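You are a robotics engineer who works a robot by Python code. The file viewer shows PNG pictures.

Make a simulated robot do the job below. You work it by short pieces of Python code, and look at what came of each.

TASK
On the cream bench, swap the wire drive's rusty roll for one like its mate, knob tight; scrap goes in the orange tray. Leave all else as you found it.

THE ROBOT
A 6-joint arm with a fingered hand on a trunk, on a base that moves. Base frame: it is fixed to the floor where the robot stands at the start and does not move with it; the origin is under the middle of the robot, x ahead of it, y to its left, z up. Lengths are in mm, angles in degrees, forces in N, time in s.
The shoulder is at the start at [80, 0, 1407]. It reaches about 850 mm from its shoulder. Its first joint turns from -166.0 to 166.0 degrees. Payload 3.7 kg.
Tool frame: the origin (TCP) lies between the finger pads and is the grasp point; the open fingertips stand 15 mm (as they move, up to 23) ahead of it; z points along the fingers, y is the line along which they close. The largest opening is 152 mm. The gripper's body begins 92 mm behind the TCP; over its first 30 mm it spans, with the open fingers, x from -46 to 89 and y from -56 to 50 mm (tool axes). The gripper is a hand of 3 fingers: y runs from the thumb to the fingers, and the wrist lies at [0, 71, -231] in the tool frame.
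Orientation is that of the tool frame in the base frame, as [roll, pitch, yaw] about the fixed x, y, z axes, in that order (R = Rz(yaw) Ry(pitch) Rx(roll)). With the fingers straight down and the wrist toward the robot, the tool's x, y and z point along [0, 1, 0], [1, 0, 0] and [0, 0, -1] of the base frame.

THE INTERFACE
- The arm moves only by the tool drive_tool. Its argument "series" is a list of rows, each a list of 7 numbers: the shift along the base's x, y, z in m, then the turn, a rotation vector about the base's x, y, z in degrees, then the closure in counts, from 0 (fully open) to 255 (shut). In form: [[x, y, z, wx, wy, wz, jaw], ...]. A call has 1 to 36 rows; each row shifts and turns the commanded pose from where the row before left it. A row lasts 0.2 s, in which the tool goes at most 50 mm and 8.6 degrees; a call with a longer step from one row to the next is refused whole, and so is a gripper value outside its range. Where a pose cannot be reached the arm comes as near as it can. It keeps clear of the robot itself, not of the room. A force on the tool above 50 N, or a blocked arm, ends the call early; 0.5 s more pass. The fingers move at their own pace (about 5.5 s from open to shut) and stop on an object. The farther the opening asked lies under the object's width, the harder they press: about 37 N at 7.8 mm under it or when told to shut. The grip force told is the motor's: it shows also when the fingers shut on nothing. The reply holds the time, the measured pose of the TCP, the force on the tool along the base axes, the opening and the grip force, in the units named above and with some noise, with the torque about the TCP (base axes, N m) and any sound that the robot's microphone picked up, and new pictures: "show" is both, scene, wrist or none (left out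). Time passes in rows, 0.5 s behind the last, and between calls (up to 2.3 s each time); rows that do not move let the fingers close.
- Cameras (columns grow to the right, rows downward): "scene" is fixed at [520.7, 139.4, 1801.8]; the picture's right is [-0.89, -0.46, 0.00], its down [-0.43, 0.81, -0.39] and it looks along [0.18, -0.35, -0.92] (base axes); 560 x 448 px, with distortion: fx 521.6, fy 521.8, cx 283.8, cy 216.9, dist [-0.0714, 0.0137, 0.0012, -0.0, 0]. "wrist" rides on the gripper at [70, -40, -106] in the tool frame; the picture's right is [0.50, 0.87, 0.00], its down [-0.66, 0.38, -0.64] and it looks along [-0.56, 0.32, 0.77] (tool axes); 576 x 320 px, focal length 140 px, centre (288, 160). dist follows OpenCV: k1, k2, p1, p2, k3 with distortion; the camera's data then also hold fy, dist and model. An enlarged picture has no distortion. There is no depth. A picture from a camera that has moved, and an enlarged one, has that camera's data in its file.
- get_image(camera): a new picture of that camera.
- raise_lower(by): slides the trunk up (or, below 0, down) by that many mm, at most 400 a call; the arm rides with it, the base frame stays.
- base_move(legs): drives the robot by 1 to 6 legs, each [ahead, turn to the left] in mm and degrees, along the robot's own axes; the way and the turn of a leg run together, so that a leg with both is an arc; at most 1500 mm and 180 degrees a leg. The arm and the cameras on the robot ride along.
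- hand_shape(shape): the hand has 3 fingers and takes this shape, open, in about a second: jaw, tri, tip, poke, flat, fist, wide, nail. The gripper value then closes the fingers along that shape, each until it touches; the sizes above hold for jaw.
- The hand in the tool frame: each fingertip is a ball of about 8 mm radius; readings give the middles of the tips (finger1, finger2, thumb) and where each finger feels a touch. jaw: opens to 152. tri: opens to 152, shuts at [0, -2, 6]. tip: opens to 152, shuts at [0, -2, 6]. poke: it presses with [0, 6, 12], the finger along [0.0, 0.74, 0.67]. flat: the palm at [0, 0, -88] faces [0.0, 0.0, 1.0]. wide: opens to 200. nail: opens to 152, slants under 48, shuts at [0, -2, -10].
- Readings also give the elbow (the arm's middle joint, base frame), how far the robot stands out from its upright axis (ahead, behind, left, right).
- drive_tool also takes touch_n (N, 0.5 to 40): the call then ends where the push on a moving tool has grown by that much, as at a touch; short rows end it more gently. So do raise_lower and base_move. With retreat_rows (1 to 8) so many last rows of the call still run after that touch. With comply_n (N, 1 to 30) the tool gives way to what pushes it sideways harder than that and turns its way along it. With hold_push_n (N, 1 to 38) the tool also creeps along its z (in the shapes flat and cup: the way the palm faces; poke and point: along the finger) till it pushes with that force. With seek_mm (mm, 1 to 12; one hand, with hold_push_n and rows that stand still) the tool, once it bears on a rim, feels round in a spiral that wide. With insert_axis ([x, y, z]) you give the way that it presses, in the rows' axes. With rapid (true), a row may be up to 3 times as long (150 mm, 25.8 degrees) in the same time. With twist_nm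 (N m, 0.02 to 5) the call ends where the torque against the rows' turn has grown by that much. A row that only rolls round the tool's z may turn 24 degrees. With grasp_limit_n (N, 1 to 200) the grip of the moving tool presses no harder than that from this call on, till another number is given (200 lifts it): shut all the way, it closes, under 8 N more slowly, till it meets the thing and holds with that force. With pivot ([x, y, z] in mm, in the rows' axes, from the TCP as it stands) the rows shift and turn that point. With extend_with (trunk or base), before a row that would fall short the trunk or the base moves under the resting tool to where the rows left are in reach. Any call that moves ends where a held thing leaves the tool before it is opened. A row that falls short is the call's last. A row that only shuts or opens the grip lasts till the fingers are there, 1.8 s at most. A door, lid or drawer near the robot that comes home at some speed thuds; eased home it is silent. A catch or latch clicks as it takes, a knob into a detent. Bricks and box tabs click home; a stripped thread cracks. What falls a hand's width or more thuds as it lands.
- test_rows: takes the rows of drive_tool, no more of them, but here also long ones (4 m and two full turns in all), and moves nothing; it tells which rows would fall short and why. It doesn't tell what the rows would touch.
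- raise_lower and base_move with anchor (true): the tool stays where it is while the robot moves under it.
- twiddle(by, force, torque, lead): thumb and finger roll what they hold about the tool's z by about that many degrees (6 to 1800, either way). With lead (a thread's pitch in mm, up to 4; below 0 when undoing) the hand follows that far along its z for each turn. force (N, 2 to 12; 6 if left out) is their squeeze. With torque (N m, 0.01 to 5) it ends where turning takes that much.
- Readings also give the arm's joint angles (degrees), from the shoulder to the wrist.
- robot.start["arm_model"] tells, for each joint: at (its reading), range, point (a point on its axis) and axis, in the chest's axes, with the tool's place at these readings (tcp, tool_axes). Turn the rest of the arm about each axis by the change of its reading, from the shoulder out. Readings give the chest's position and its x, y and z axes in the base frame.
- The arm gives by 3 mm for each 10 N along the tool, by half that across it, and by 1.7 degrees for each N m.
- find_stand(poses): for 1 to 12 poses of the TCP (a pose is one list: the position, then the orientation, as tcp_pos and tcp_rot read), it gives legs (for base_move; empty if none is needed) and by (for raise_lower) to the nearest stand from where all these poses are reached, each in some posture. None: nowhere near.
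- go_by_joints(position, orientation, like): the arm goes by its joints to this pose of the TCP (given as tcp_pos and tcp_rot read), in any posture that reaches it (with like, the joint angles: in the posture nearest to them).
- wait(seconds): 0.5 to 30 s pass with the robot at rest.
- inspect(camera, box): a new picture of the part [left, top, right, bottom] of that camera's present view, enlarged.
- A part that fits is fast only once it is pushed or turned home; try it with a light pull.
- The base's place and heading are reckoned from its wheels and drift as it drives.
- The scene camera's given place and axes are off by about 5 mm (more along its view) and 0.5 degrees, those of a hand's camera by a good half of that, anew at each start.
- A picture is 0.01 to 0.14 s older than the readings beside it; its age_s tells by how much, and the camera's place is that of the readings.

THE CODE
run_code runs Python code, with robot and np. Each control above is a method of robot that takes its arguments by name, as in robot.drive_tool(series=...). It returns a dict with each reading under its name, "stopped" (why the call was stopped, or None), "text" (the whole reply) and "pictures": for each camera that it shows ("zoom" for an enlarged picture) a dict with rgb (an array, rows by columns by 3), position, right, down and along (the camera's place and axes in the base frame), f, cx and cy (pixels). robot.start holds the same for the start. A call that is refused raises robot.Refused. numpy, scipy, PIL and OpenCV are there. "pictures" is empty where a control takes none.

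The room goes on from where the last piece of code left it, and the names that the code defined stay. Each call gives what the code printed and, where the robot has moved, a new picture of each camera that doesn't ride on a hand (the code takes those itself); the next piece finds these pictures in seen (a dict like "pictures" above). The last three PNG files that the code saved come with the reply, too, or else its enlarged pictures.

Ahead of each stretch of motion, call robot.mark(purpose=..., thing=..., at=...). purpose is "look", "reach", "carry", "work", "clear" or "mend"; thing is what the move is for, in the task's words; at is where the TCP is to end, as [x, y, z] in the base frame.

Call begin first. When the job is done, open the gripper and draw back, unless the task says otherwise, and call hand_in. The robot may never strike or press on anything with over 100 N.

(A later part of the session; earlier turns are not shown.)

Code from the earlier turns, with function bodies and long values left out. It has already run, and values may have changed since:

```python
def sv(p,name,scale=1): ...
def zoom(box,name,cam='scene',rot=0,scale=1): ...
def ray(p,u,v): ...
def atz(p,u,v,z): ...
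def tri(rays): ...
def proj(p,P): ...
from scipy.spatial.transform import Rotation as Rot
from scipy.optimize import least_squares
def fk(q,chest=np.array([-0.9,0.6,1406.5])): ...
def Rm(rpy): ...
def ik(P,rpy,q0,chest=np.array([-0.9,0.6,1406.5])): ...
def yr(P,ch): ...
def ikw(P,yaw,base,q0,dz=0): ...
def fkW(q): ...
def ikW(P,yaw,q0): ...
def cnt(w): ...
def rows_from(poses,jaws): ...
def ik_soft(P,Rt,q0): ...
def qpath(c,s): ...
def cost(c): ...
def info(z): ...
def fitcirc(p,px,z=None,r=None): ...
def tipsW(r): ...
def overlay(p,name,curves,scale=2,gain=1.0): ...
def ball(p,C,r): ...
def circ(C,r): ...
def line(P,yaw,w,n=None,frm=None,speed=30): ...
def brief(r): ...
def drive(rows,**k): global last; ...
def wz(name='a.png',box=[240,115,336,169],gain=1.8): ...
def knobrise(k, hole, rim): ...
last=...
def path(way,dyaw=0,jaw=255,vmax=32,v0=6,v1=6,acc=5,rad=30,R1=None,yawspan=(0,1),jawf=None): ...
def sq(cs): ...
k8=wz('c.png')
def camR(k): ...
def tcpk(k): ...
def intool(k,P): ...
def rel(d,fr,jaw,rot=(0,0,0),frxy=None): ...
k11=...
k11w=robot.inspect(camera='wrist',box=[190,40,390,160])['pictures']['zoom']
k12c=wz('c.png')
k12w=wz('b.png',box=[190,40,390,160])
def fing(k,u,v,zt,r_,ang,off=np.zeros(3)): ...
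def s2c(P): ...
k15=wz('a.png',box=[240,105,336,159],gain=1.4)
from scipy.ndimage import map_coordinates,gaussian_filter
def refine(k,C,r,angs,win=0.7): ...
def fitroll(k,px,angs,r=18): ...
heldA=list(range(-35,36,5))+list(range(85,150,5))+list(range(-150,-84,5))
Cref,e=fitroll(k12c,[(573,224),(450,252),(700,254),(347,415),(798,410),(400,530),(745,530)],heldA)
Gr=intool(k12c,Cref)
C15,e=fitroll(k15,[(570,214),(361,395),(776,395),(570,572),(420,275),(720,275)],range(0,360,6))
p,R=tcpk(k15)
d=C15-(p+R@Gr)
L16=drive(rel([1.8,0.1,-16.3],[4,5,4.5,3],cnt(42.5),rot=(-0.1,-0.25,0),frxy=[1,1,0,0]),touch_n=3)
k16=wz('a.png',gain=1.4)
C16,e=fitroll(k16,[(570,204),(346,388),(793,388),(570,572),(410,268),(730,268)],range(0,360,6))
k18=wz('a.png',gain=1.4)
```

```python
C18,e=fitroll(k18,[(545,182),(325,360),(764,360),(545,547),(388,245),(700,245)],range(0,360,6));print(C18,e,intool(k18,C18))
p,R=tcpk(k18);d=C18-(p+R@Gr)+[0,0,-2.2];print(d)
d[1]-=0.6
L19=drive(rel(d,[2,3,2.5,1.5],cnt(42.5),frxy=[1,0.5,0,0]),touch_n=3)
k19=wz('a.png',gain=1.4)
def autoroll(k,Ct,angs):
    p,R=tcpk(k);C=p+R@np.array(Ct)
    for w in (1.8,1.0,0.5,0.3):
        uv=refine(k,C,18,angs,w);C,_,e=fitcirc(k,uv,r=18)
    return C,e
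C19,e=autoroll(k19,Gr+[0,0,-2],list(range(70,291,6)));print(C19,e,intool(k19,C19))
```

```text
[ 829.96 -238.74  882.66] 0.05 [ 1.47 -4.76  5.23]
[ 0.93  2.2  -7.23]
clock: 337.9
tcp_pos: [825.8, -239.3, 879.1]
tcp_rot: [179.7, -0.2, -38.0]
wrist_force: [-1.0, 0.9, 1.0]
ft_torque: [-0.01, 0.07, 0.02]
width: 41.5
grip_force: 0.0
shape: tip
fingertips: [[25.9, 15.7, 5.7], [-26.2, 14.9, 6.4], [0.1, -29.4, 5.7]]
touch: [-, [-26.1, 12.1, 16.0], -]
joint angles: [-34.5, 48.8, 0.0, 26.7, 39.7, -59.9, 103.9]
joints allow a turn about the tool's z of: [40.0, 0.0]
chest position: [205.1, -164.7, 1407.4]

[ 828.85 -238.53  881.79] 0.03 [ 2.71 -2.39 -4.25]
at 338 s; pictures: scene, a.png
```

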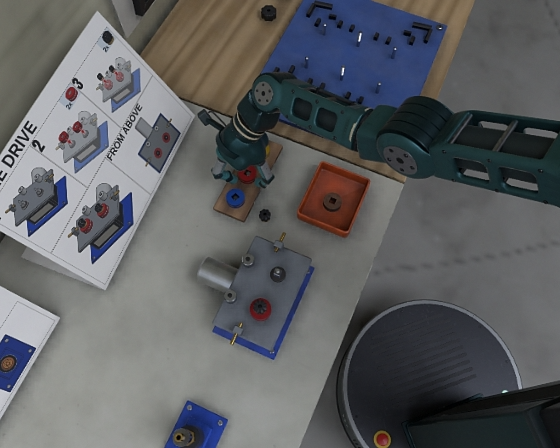

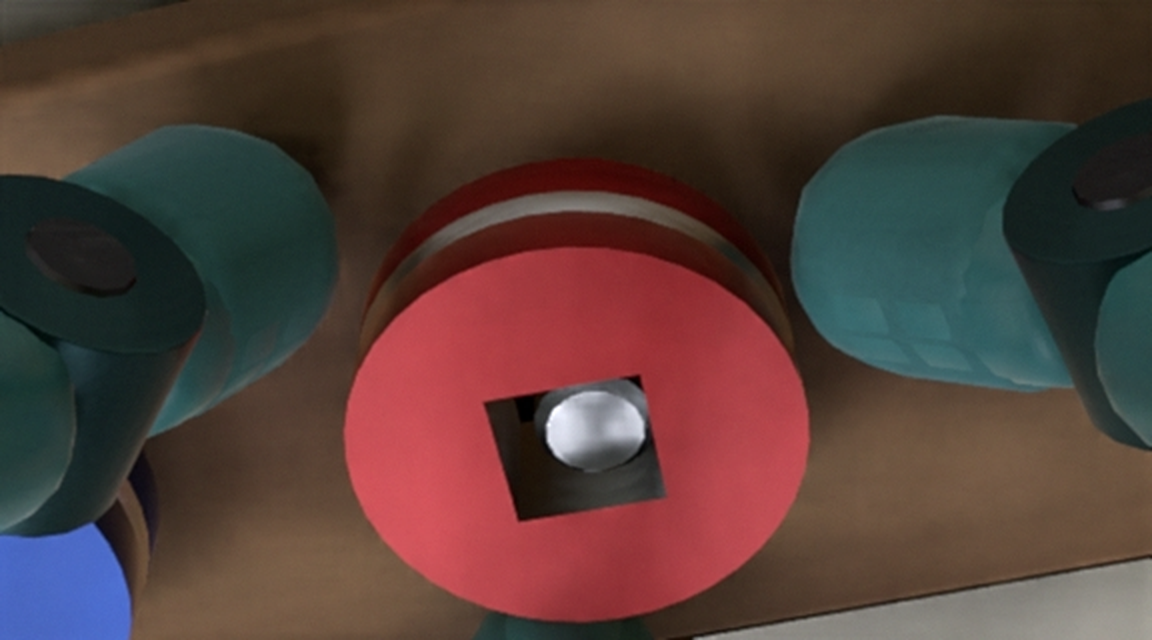

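```python
robot.mark(purpose='reach',thing='red spare roll',at=[826,-239.7,879.7])
L20=drive([[0.0002,-0.0004,0.0006,0,0,0,255],[0,0,0,0,0,0,255],[0,0,0,0,0,0,255],[0,0,0,0,0,0,255],[0,0,0,0,0,0,255]],grasp_limit_n=14)
k20=wz('a.png',gain=1.4)
C20,e=autoroll(k20,Gr+[0,0,-3.8],heldA);print(C20,e,intool(k20,C20))
```

```text
clock: 339.8
tcp_pos: [825.2, -239.3, 877.7]
tcp_rot: [179.7, -0.2, -38.0]
wrist_force: [0.5, -0.3, 0.5]
mean force: [-0.32, -0.26, 0.01]
ft_torque: [0.0, 0.0, -0.03]
width: 32.3
grip_force: 13.9
shape: tip
fingertips: [[20.9, 12.4, 6.2], [-20.9, 12.6, 6.3], [0.0, -22.4, 5.5]]
touch: [[15.9, 10.0, 5.2], [-17.2, 8.8, 5.7], [0.4, -17.3, 5.5]]
joint angles: [-34.4, 48.8, 0.0, 26.7, 39.8, -59.9, 103.9]
joints allow a turn about the tool's z of: [40.0, 0.0]
chest position: [205.7, -164.8, 1407.3]

[ 830.46 -238.26  882.49] 0.05 [ 2.75 -2.64 -5.16]
at 340 s; pictures: scene, a.png
```

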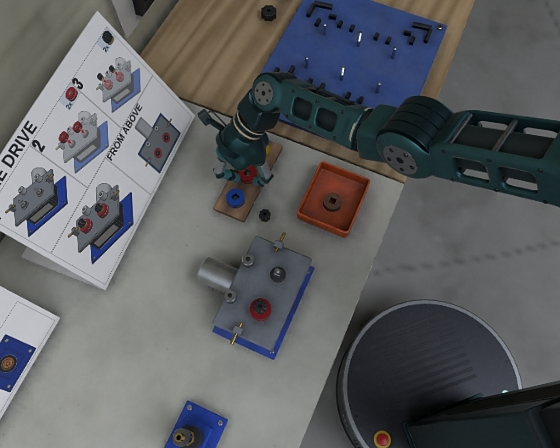

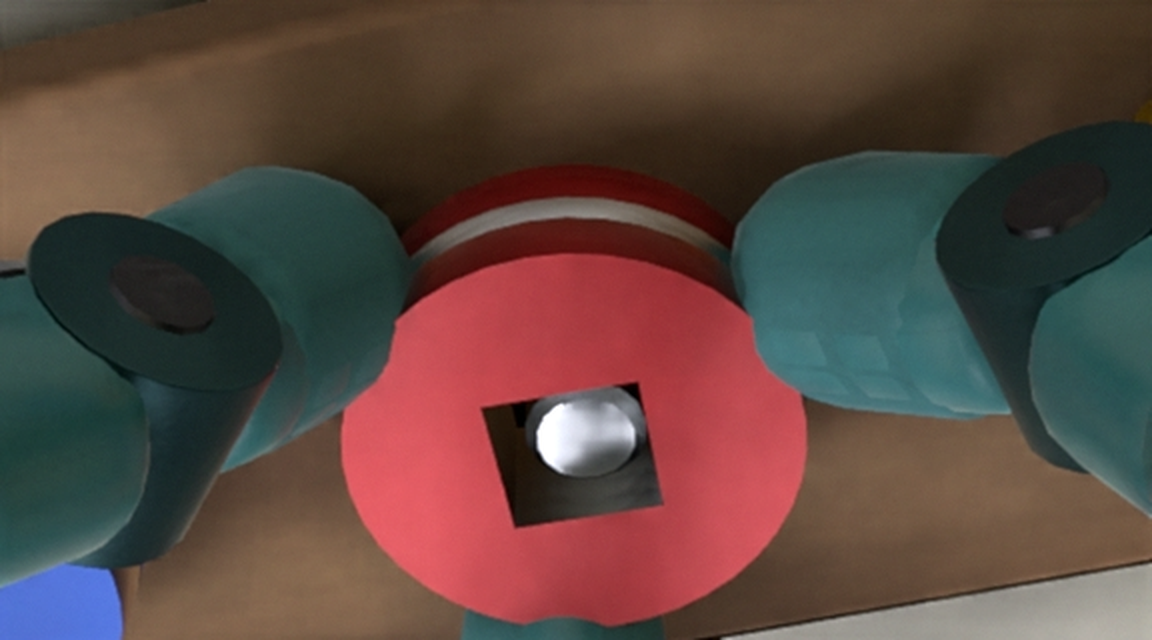

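```python
robot.mark(purpose='carry',thing='red spare roll, to the wire drive',at=[658.2,-70.8,971])
p0=last['tcp_pos']
rows=path([[p0[0],p0[1],922],[760,-175,985],[658.2,-70.8,987],[658.2,-70.8,971]],v0=3.5,v1=5,acc=4,rad=30);print(len(rows))
tr=robot.test_rows(series=rows)['text'];print(tr);assert tr.startswith('every row')
L21=drive(rows)
k21=wz('a.png',gain=1.6)
k21w=wz('b.png',box=[190,40,390,160])
k21u=robot.inspect(camera='wrist',box=[240,105,336,159])['pictures']['zoom']
zoom([200,125,300,225],'c.png',scale=2)
C21,e=autoroll(k21,intool(k20,C20),heldA);print(C21,e,intool(k21,C21))
```

```text
17
every row is in reach
fingertips at the last pose, as now bent (base frame): [[668.0, -93.0, 965.0], [635.0, -67.0, 965.0], [673.0, -53.0, 965.0]]
clock: 343.4
tcp_pos: [660.3, -71.9, 970.0]
tcp_rot: [179.9, 0.1, -38.0]
wrist_force: [0.6, -0.2, -0.8]
ft_torque: [-0.03, 0.01, -0.01]
width: 32.2
grip_force: 13.9
shape: tip
fingertips: [[20.9, 12.4, 6.2], [-20.9, 12.6, 6.3], [0.0, -22.4, 5.5]]
touch: [[17.1, 10.9, 5.4], [-16.0, 9.0, 5.6], [0.1, -16.9, 5.8]]
joint angles: [-57.3, 15.8, 0.0, 107.4, 22.9, -89.7, 149.5]
joints allow a turn about the tool's z of: [20.0, -50.0]
chest position: [205.8, -164.8, 1407.3]

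[663.78 -69.55 975.61] 0.06 [ 2.57 -2.59 -4.86]
at 343 s; pictures: scene, a.png, b.png, c.png
```

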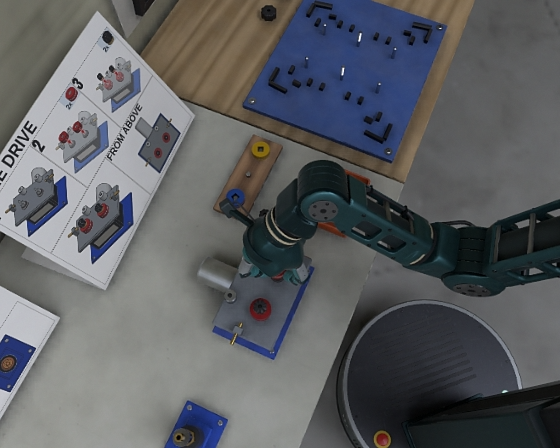

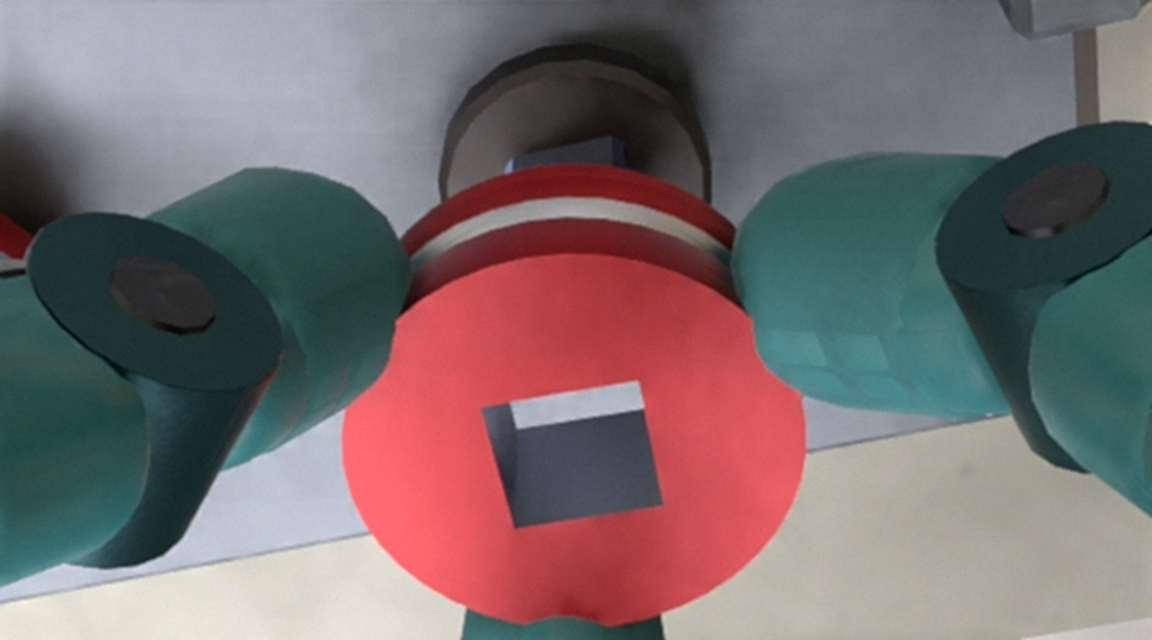

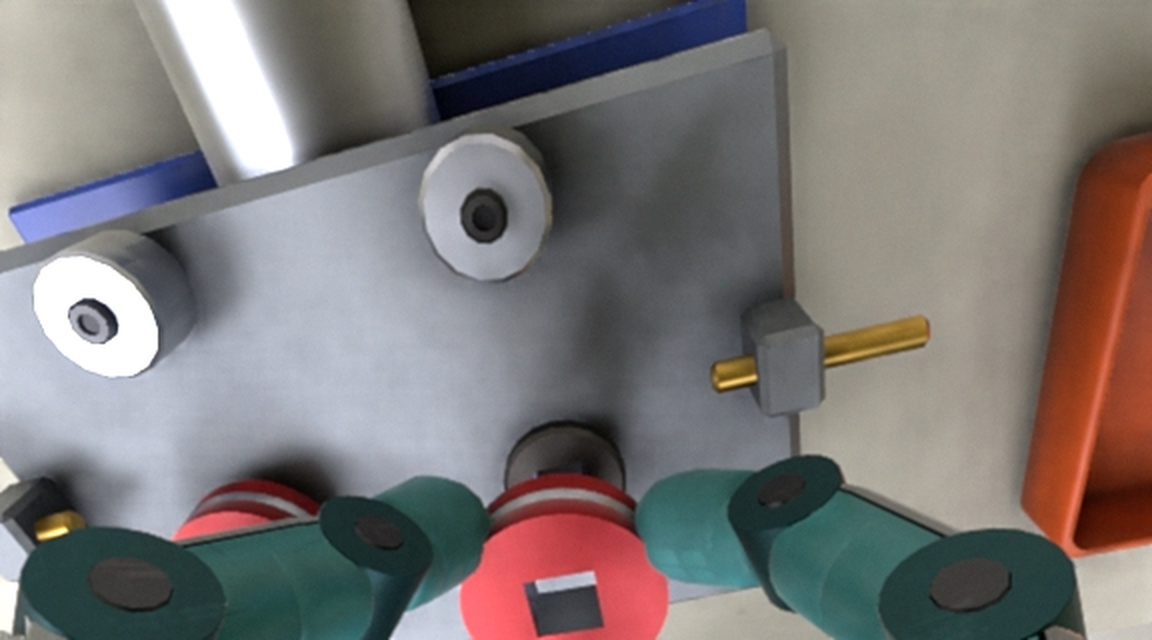

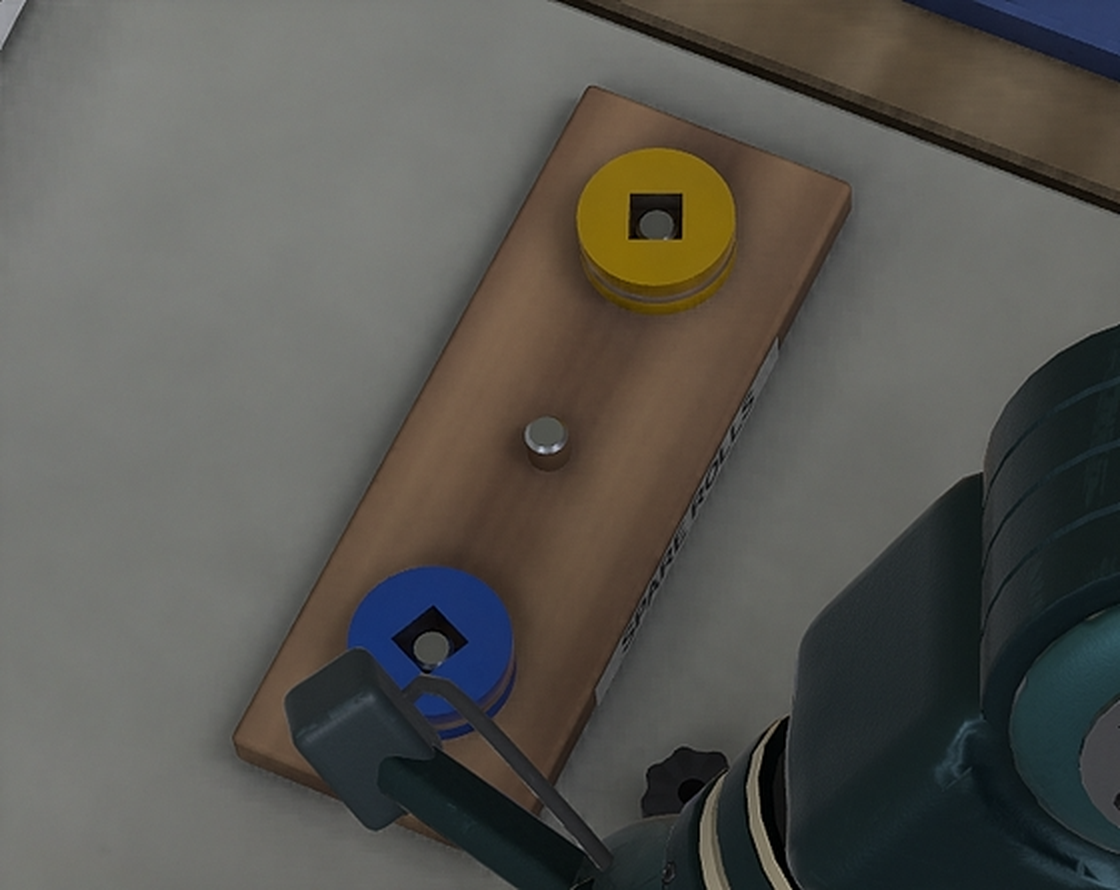

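```python
overlay(k11w,'a.png',[],gain=1.8)
sq([atz(k21,u/2,v/2,C21[2]) for u,v in[(481,407),(639,380),(663,503),(514,528)]])
# boss outline, inner edge of its top face
b12=np.array([(566,21),(520,30),(478,55),(450,98),(445,135),(615,31),(655,55),(683,100),(690,135)])/2
b21=np.array([(575,60),(528,68),(485,95),(458,140),(452,178),(625,70),(665,96),(695,140),(702,178)])/2
for k,b in((k12c,b12),(k21,b21)):print(fitcirc(k,b,z=932))
print(Cref,C21)
```

```text
centre [663.83 -69.61 975.61] sides [12.14 12.04 12.15 12.14] angles [3.71 2.5  4.21 2.49] mean 3.23
(array([663.08, -71.69, 932.  ]), np.float64(12.18), np.float64(0.05))
(array([664.39, -69.91, 932.  ]), np.float64(12.11), np.float64(0.09))
[660.42 -71.55 976.28] [663.78 -69.55 975.61]
at 343 s; pictures: a.png
```

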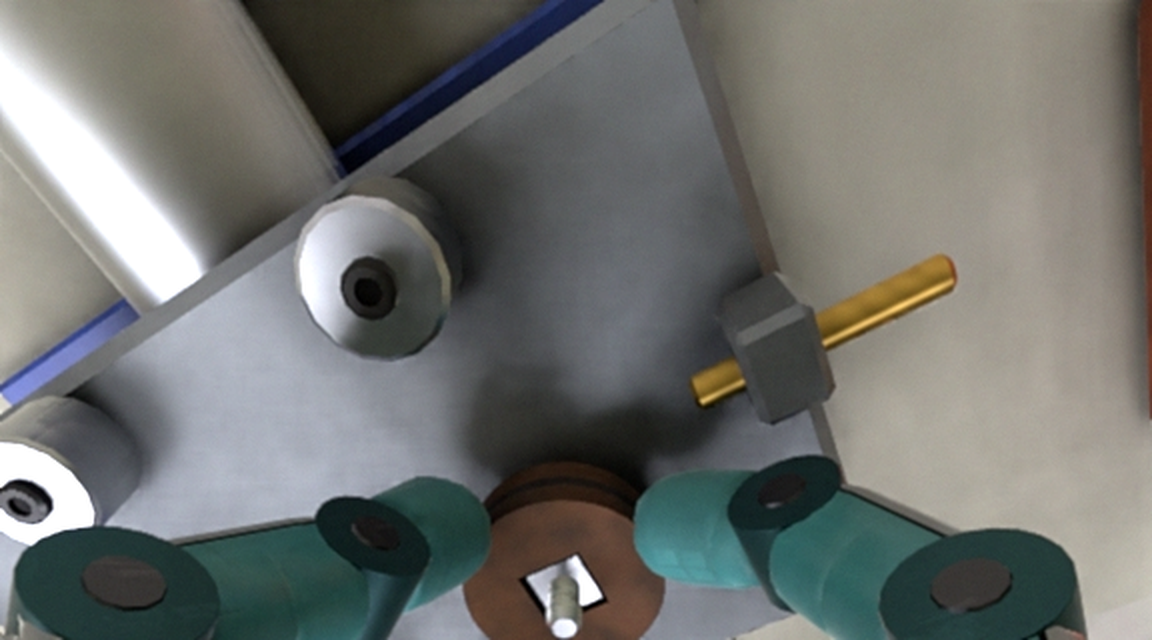

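```python
F11=[(368,289),(22,502),(697,391),(950,270)];F12=[(404,234),(111,420),(669,326),(872,221)];F21=[(484,216),(91,322),(715,377),(926,330)]
p,R=tcpk(k11w);C11=p+R@Gr
for hs in ([-2,-2,-7,-7],[0,0,-7,-7]):
    M=np.array([atz(k11w,u/2,v/2,C11[2]+h)-C11 for (u,v),h in zip(F11,hs)]);print(M)
    def seat(k,F):
        s=least_squares(lambda x:(proj(k,x[:3]+M@Rot.from_euler('z',x[3],degrees=True).as_matrix().T)*2-np.array(F)).ravel(),[*C11,0]);return s.x,s.fun
    for k,F,C in((k12w,F12,Cref),(k21w,F21,C21)):
        x,f=seat(k,F);print(x,f,'seat-roll',x[:3]-C)
def sqfit(k,corn,z):
    im=gaussian_filter(k['rgb'].astype(float),(0.7,0.7,0));cs=np.array(corn)/2;an=[]
    for i in range(4):
        a,b=cs[i],cs[(i+1)%4];n=np.array([-(b-a)[1],(b-a)[0]]);n/=np.linalg.norm(n);pts=[]
        for t in np.linspace(.1,.9,25):
            uv=a+(b-a)*t+np.outer(np.linspace(-2.5,2.5,101),n)
            ch=im[...,0]-im[...,2]
            v=map_coordinates(ch,[uv[:,1]-.5,uv[:,0]-.5],order=3);pts.append(atz(k,*uv[np.argmax(abs(np.gradient(v)))],z)[:2])
        pts=np.array(pts);d=np.linalg.svd(pts-pts.mean(0))[2][0];an.append((np.degrees(np.arctan2(d[1],d[0]))+45)%90-45)
    return np.array(an),np.mean(an)
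print(sqfit(k21,[(481,407),(639,380),(663,503),(514,528)],C21[2]))
print(sqfit(k15,[(484,363),(622,334),(650,450),(519,477)],C15[2]))
d=M[1]-M[0];print(np.degrees(np.arctan2(d[1],d[0])))
a,b=atz(k21,5/2,602/2,925),atz(k21,990/2,415/2,925);d=a-b;print('front edge',np.degrees(np.arctan2(d[1],d[0])))
print(Rot.from_matrix(tcpk(k21)[1]).as_euler('xyz',degrees=True),Rot.from_matrix(tcpk(k20)[1]).as_euler('xyz',degrees=True))
```

```text
[[ 56.13   5.72  -2.  ]
 [ 49.65  76.99  -2.  ]
 [ 22.95 -32.01  -7.  ]
 [ 26.21 -69.7   -7.  ]]
[660.6  -70.69 943.35  -0.17] [-0.3   1.08 -0.38 -0.29  1.21 -1.43 -0.47  0.47] seat-roll [  0.18   0.86 -32.93]
[661.93 -69.73 944.15  -0.11] [-0.47  0.84 -0.35 -0.27  1.96 -0.99 -0.99  0.28] seat-roll [ -1.86  -0.18 -31.47]
[[ 56.44   5.04   0.  ]
 [ 50.07  75.01   0.  ]
 [ 22.95 -32.01  -7.  ]
 [ 26.21 -69.7   -7.  ]]
[660.63 -70.67 943.73  -0.1 ] [-0.68  0.83 -0.02 -0.4   1.04 -1.02 -0.22  0.43] seat-roll [  0.21   0.89 -32.55]
[662.14 -69.51 944.83  -0.06] [-0.04  0.47 -0.36 -0.05  1.22 -0.69 -0.74  0.17] seat-roll [ -1.65   0.04 -30.78]
(array([3.61, 2.46, 3.18, 3.05]), np.float64(3.076443333612634))
(array([5.87, 5.68, 5.4 , 5.34]), np.float64(5.572350631420978))
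95.19792757294213
front edge 95.61280102925787
[179.91  -0.   -37.98] [179.7   -0.23 -38.06]
at 343 s; pictures: none, as the robot has not moved
```

```python
M=np.array([atz(k11w,u/2,v/2,C11[2]+h)-C11 for (u,v),h in zip(F11,[0,0,-7,-7])])
robot.mark(purpose='carry',thing='red spare roll, onto the square shaft',at=[658.5,-71.9,955.5])
L22=drive(rel([-1.7,0,-14.5],[2,3,4,3.5,2],255,rot=(0,0,2.3),frxy=[1,1,0.5,0,0]),touch_n=3)
k22=wz('a.png',gain=1.6)
k22w=wz('b.png',box=[190,40,390,160])
C22,e=autoroll(k22,intool(k21,C21),heldA);print(C22,e,intool(k22,C22))
```

```text
clock: 344.9
tcp_pos: [657.6, -71.1, 956.0]
tcp_rot: [179.8, 0.1, -36.2]
wrist_force: [0.6, -0.6, -0.7]
ft_torque: [-0.02, 0.03, 0.02]
width: 32.2
grip_force: 13.6
shape: tip
fingertips: [[20.9, 12.4, 6.2], [-20.9, 12.6, 6.3], [0.0, -22.4, 5.5]]
touch: [[16.4, 9.9, 6.8], [-15.8, 8.7, 5.7], [0.2, -16.6, 5.7]]
joint angles: [-57.2, 14.6, 0.0, 105.6, 24.0, -87.7, 146.8]
joints allow a turn about the tool's z of: [20.0, -50.0]
chest position: [205.7, -164.7, 1407.3]

[660.84 -71.28 961.44] 0.06 [ 2.62 -2.62 -4.93]
at 345 s; pictures: scene, a.png, b.png
```

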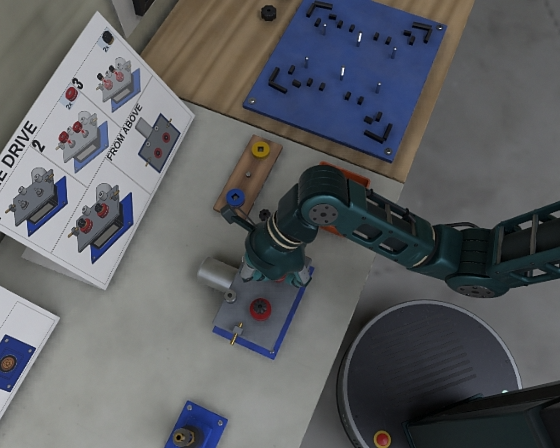

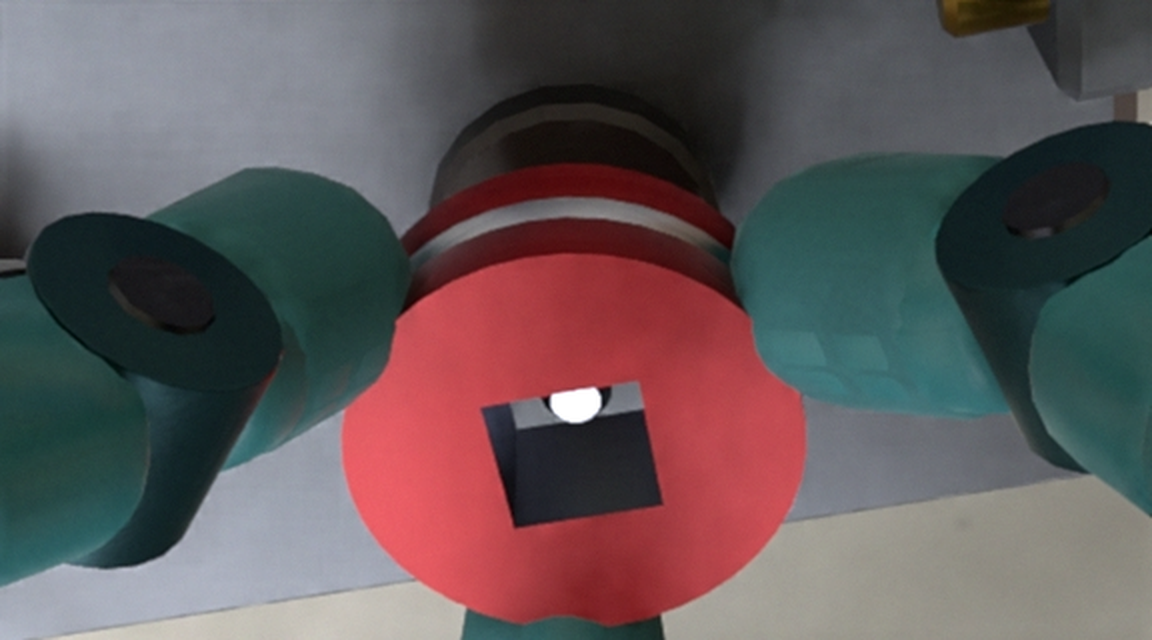

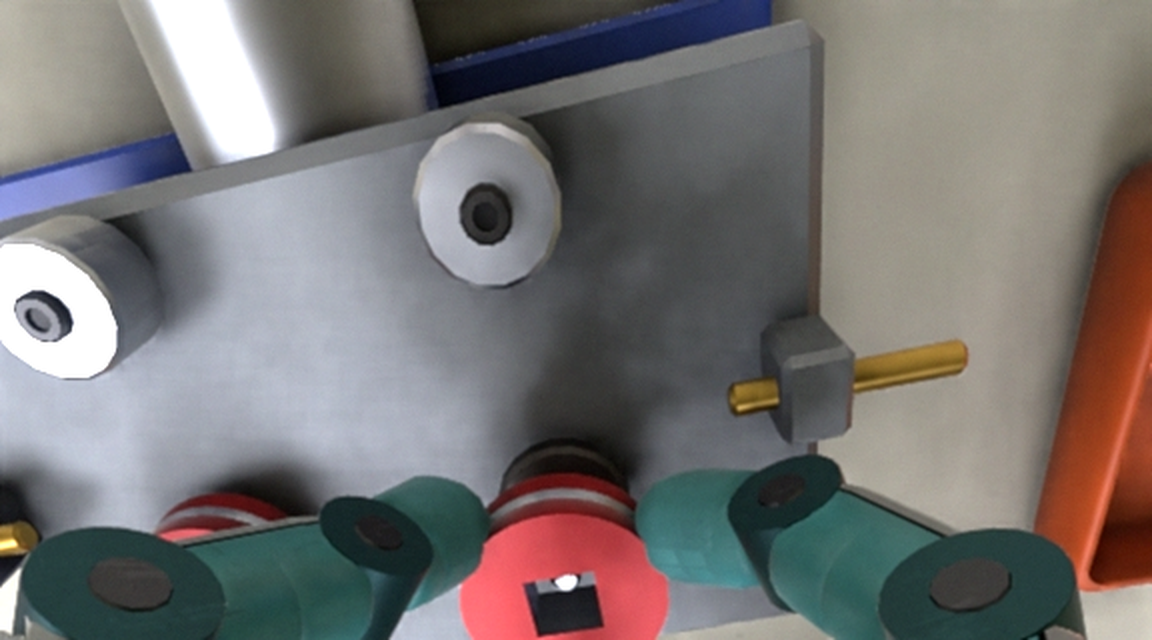

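```python
x,f=seat(k22w,[(486,215),(41,317),(733,399),(963,355)]);print(x,f,x[:3]-C22)
print(sqfit(k22,[(481,407),(639,380),(663,503),(514,528)],C22[2]))
for h in (9,10,11):print(atz(k11,573/2,508/2,C11[2]+h)-C11,atz(k22,576/2,402/2,x[2]+h)-C22)
```

```text
[661.51 -71.44 944.49  -0.04] [ 0.25  0.12 -0.43  0.34  0.97 -1.11 -0.76  0.55] [  0.68  -0.16 -16.95]
(array([5.43, 4.3 , 4.97, 4.99]), np.float64(4.92346280366181))
[-1.33  0.43  9.  ] [-0.51 -0.15 -7.95]
[-0.58  0.11 10.  ] [ 0.21 -0.22 -6.95]
[ 0.17 -0.21 11.  ] [ 0.92 -0.3  -5.95]
at 345 s; pictures: none, as the robot has not moved
```

```python
robot.mark(purpose='carry',thing='red spare roll, onto the square shaft',at=[658.3,-71.3,939])
rows=rel([0.65,-0.25,-20],[1,1,1,1,1,1,2,2.5,2.5,2,1,1,1,1,1],255,rot=(0,0,0.45),frxy=[1,1]+[0]*13)
L23=drive(rows,touch_n=6)
k23=wz('a.png',gain=1.6)
k23w=wz('b.png',box=[190,40,390,160])
C23,e=autoroll(k23,intool(k21,C21),heldA);print(C23,e,intool(k23,C23))
zoom([257,252,297,292],'c.png',scale=2);
```

```text
clock: 348.7
tcp_pos: [658.5, -71.2, 938.7]
tcp_rot: [179.9, 0.1, -35.7]
wrist_force: [1.1, -0.9, 0.2]
ft_torque: [0.03, -0.01, 0.0]
width: 32.8
grip_force: 14.2
shape: tip
fingertips: [[20.9, 12.4, 6.2], [-20.9, 12.6, 6.3], [0.0, -22.4, 5.5]]
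touch: [[15.6, 10.4, 5.8], [-16.3, 9.2, 6.7], [-0.5, -17.2, 6.2]]
joint angles: [-57.0, 13.8, 0.0, 102.9, 24.5, -84.6, 144.8]
joints allow a turn about the tool's z of: [20.0, -60.0]
chest position: [205.5, -164.8, 1407.3]
stopped in row 15: the force on the tool changed by as much as was asked; the commanded pose now lies on the row's line, as far along as the tool got

[660.34 -70.26 944.85] 0.03 [ 2.59 -2.6  -5.13]
at 349 s; pictures: scene, a.png, b.png, c.png
```

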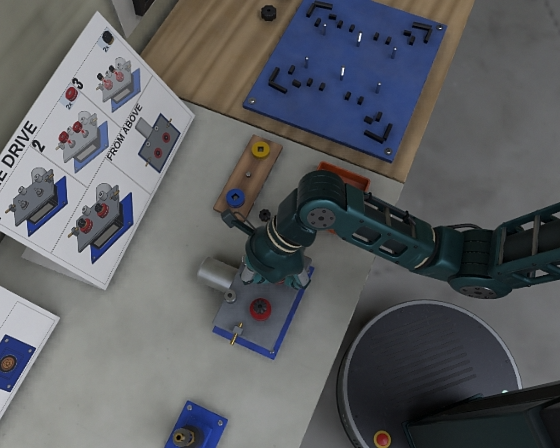

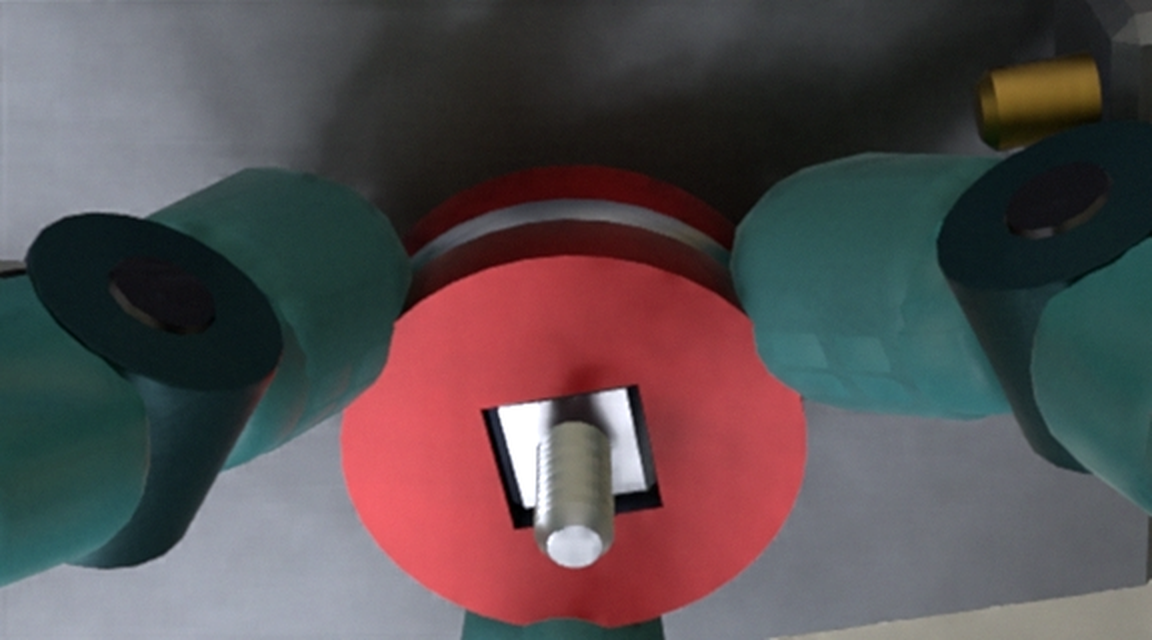

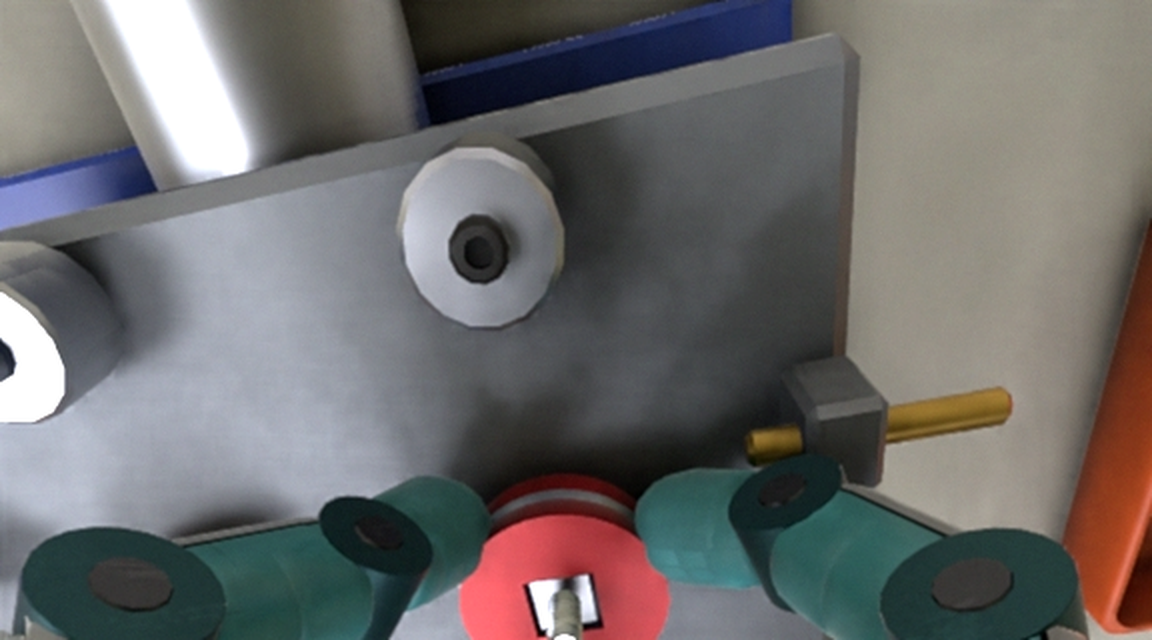

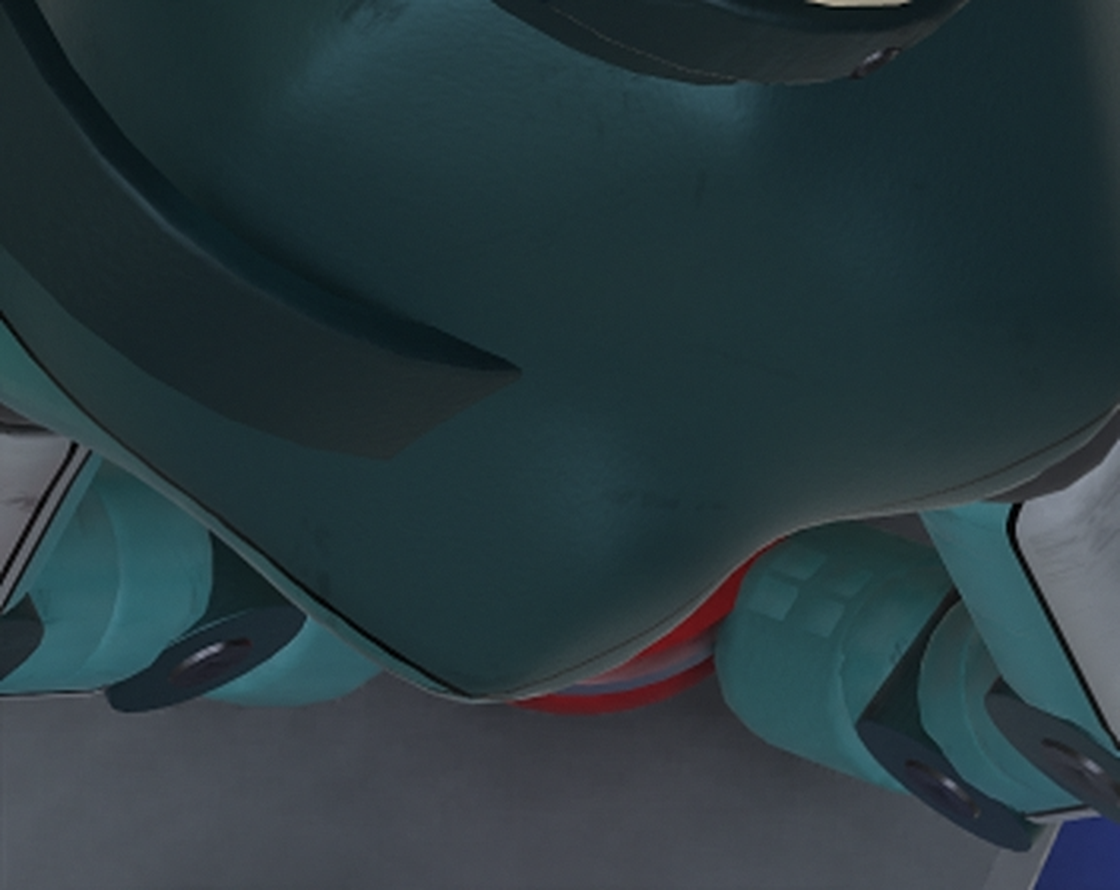

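```python
robot.mark(purpose='clear',thing='red roll',at=[658.5,-71.2,939])
drive([[0,0,0,0,0,0,cnt(40.5)]])
robot.mark(purpose='reach',thing='knob',at=[749.5,-180,893])
p0=last['tcp_pos']
rows=path([[p0[0],p0[1],985],[749.5,-180,985],[749.5,-180,893]],R1=Rm([180,0,-34]),v0=4,v1=5,acc=4,rad=20,yawspan=(0.2,0.7),jawf=lambda s:cnt(40.5) if s<60 else cnt(33));print(len(rows))
tr=robot.test_rows(series=rows)['text'];print(tr);assert tr.startswith('every row')
L24=drive(rows)
k24=wz('a.png',gain=1.5)
zr4=zoom([257,252,297,292],'c.png',scale=2)
```

```text
clock: 349.8
tcp_pos: [658.5, -71.1, 938.3]
tcp_rot: [179.8, 0.1, -35.7]
wrist_force: [-0.7, -0.1, 0.1]
mean force: [-0.06, 0.03, 0.62]
ft_torque: [0.01, -0.01, -0.04]
width: 38.3
grip_force: 0.0
shape: tip
fingertips: [[24.1, 14.3, 6.0], [-23.9, 13.9, 6.2], [-0.5, -27.8, 6.1]]
joint angles: [-57.0, 13.8, 0.0, 102.8, 24.5, -84.6, 144.8]
joints allow a turn about the tool's z of: [20.0, -60.0]
chest position: [205.5, -164.7, 1407.3]

16
every row is in reach
fingertips at the last pose, as now bent (base frame): [[761.0, -205.0, 888.0], [721.0, -179.0, 887.0], [764.0, -158.0, 888.0]]
clock: 353.3
tcp_pos: [748.6, -179.5, 893.9]
tcp_rot: [180.0, -0.1, -33.7]
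wrist_force: [0.5, 0.3, -0.4]
ft_torque: [0.01, 0.0, 0.0]
width: 31.5
grip_force: 0.0
shape: tip
fingertips: [[20.3, 11.9, 6.2], [-21.5, 12.3, 6.9], [0.3, -24.5, 6.0]]
joint angles: [-40.0, 26.0, 0.0, 73.4, 34.2, -78.3, 120.4]
joints allow a turn about the tool's z of: [40.0, -80.0]
chest position: [205.7, -164.8, 1407.3]
at 353 s; pictures: scene, a.png, c.png
```

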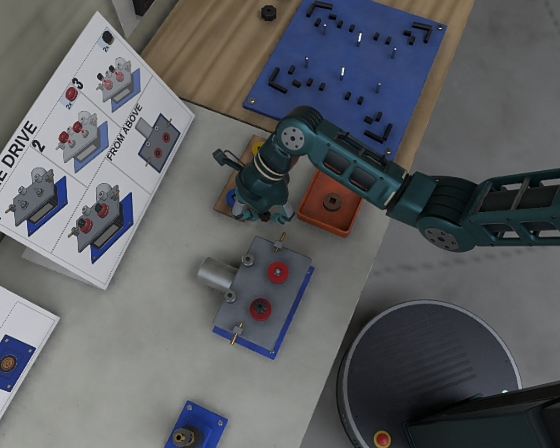

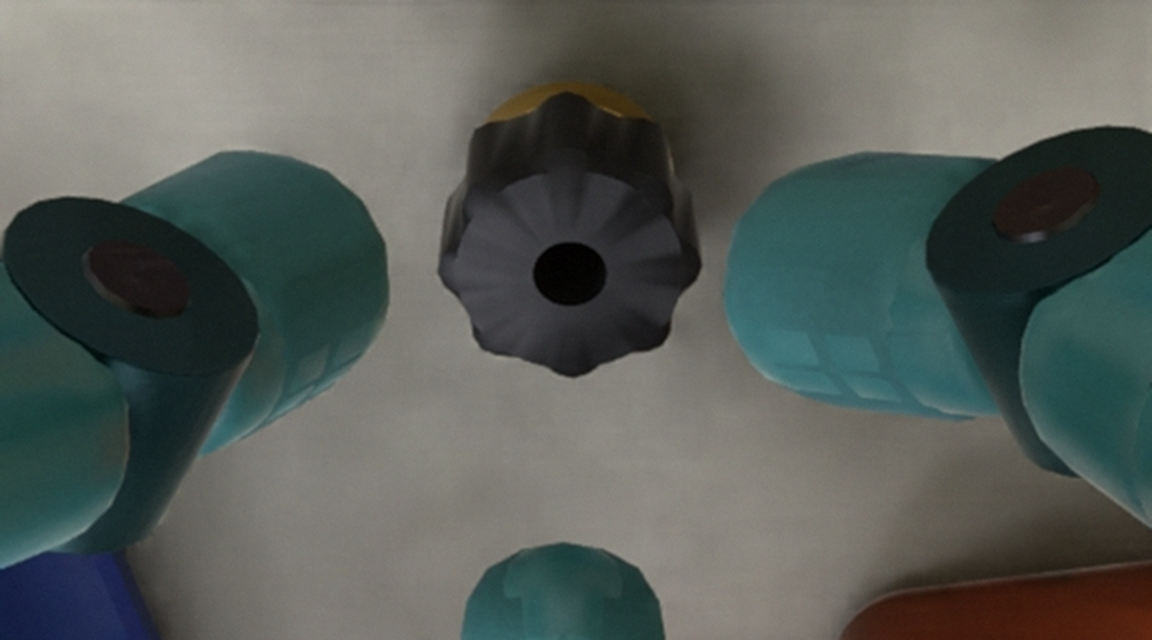

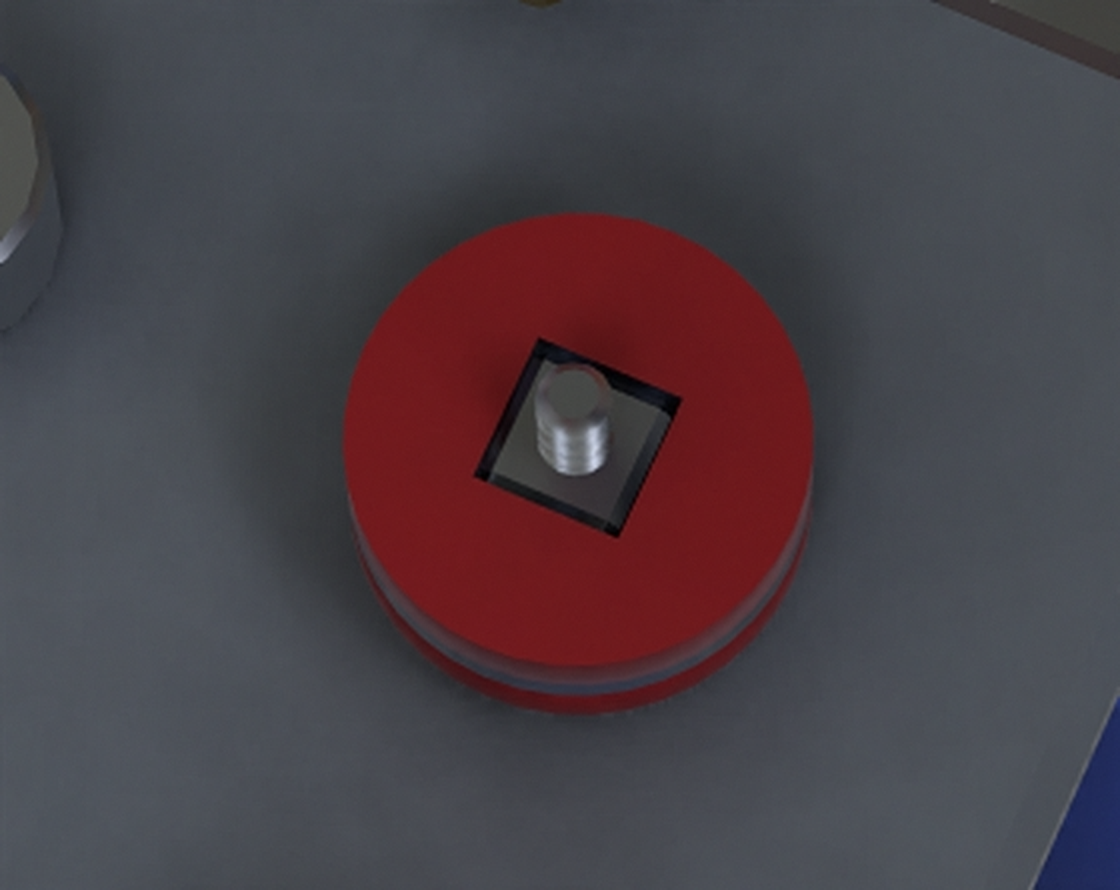

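```python
GA=np.array([2.5,-2.6])
def onaxis(k,u,v):
    p,R=tcpk(k);o,d=ray(k,u/2,v/2);o=R.T@(o-p);d=R.T@d;t=((GA-o[:2])@d[:2])/(d[:2]@d[:2]);return o+t*d
K8=onaxis(k8,573,459);p,R=tcpk(k8);W8=p+R@K8;dep8=(W8-k8['position'])@k8['along'];print(K8,W8,dep8)
o,dd=ray(k24,570/2,273.5/2);W24=o+dd*(dep8*300/264)/(dd@k24['along']);print(W24,atz(k24,570/2,273.5/2,W8[2]))
W24=(W24+atz(k24,570/2,273.5/2,W8[2]))/2
p,R=tcpk(k24);d=W24-(p+R@K8)+[0,0,0.5];print(d)
assert np.linalg.norm(d[:2])<4 and -29<d[2]<-22
robot.mark(purpose='reach',thing='knob',at=[749.5,-180,868.5])
L25=drive(rel(d,[4,5,5,5,4,2],cnt(33),frxy=[1,1,0,0,0,0]),touch_n=3)
k25=wz('a.png',gain=1.5)
```

```text
[ 2.5  -2.6  -5.03] [ 753.35 -178.08  873.37] 128.70320428008773
[ 753.38 -179.54  873.75] [ 753.16 -179.53  873.37]
[  1.7    0.18 -24.13]
clock: 354.8
tcp_pos: [751.2, -179.9, 869.5]
tcp_rot: [-179.9, -0.1, -33.8]
wrist_force: [0.8, 0.9, 0.7]
ft_torque: [-0.01, 0.0, 0.02]
width: 31.5
grip_force: 0.1
shape: tip
fingertips: [[20.3, 11.9, 6.2], [-21.5, 12.3, 6.9], [0.3, -24.5, 6.0]]
joint angles: [-40.1, 26.5, 0.0, 67.4, 35.0, -73.7, 117.2]
joints allow a turn about the tool's z of: [40.0, -60.0]
chest position: [205.6, -164.7, 1407.3]
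at 355 s; pictures: scene, a.png
```

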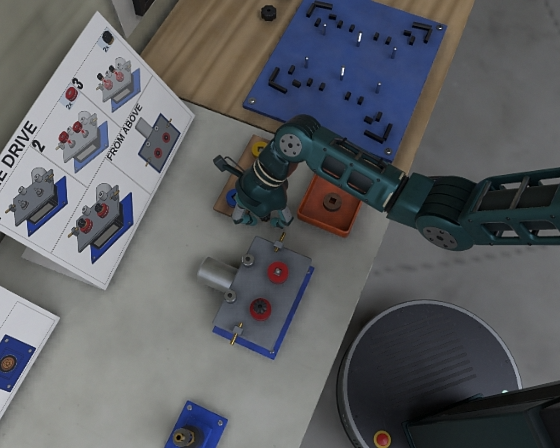

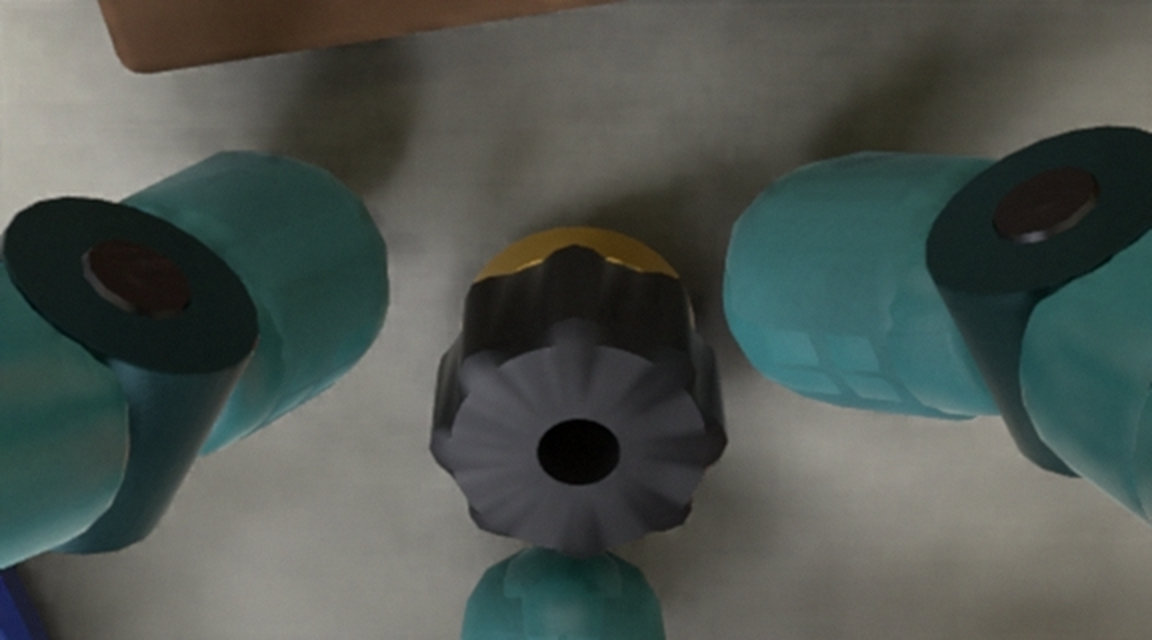

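```python
L26=drive([[0,0,0,0,0,0,255]]*2,grasp_limit_n=8)
k26=wz('c.png',gain=1.5)
assert 17<L26['width']<25 and L26['grip_force']>5
robot.mark(purpose='carry',thing='knob, onto the stud',at=[658.5,-71.2,977])
p0=last['tcp_pos']
rows=path([[p0[0],p0[1],992],[658.5,-71.2,994],[658.5,-71.2,977]],dyaw=22,v0=5,v1=4,acc=4,rad=30,yawspan=(0.4,0.95));print(len(rows))
tr=robot.test_rows(series=rows)['text'];print(tr);assert tr.startswith('every row')
L27=drive(rows)
k27=wz('a.png',gain=1.5)
```

```text
clock: 356.3
tcp_pos: [751.1, -180.1, 869.6]
tcp_rot: [-179.9, -0.1, -33.8]
wrist_force: [0.2, -0.3, -0.2]
mean force: [-0.12, -0.04, 0.35]
ft_torque: [0.0, -0.01, -0.03]
width: 18.8
grip_force: 6.4
shape: tip
fingertips: [[14.9, 8.7, 6.3], [-15.2, 8.8, 5.6], [0.3, -17.2, 5.5]]
touch: [[9.1, 5.1, 6.0], [-10.2, 7.2, 6.4], [0.8, -11.0, 6.4]]
joint angles: [-40.1, 26.5, 0.0, 67.4, 35.0, -73.7, 117.2]
joints allow a turn about the tool's z of: [40.0, -60.0]
chest position: [205.6, -164.8, 1407.3]

16
every row is in reach
fingertips at the last pose, as now bent (base frame): [[671.0, -83.0, 971.0], [641.0, -77.0, 971.0], [661.0, -54.0, 971.0]]
clock: 360.0
tcp_pos: [659.7, -70.9, 974.6]
tcp_rot: [180.0, -0.3, -11.9]
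wrist_force: [0.7, 0.7, 0.4]
ft_torque: [0.0, 0.0, -0.01]
width: 19.6
grip_force: 7.8
shape: tip
fingertips: [[14.9, 8.7, 6.3], [-15.2, 8.8, 5.6], [0.3, -17.2, 5.5]]
touch: [[9.8, 6.4, 5.8], [-8.5, 7.0, 6.4], [1.0, -10.3, 6.6]]
joint angles: [-54.4, 19.5, 0.0, 103.0, 36.7, -100.9, 127.8]
joints allow a turn about the tool's z of: [50.0, -20.0]
chest position: [205.6, -164.7, 1407.3]
at 360 s; pictures: scene, c.png, a.png
```

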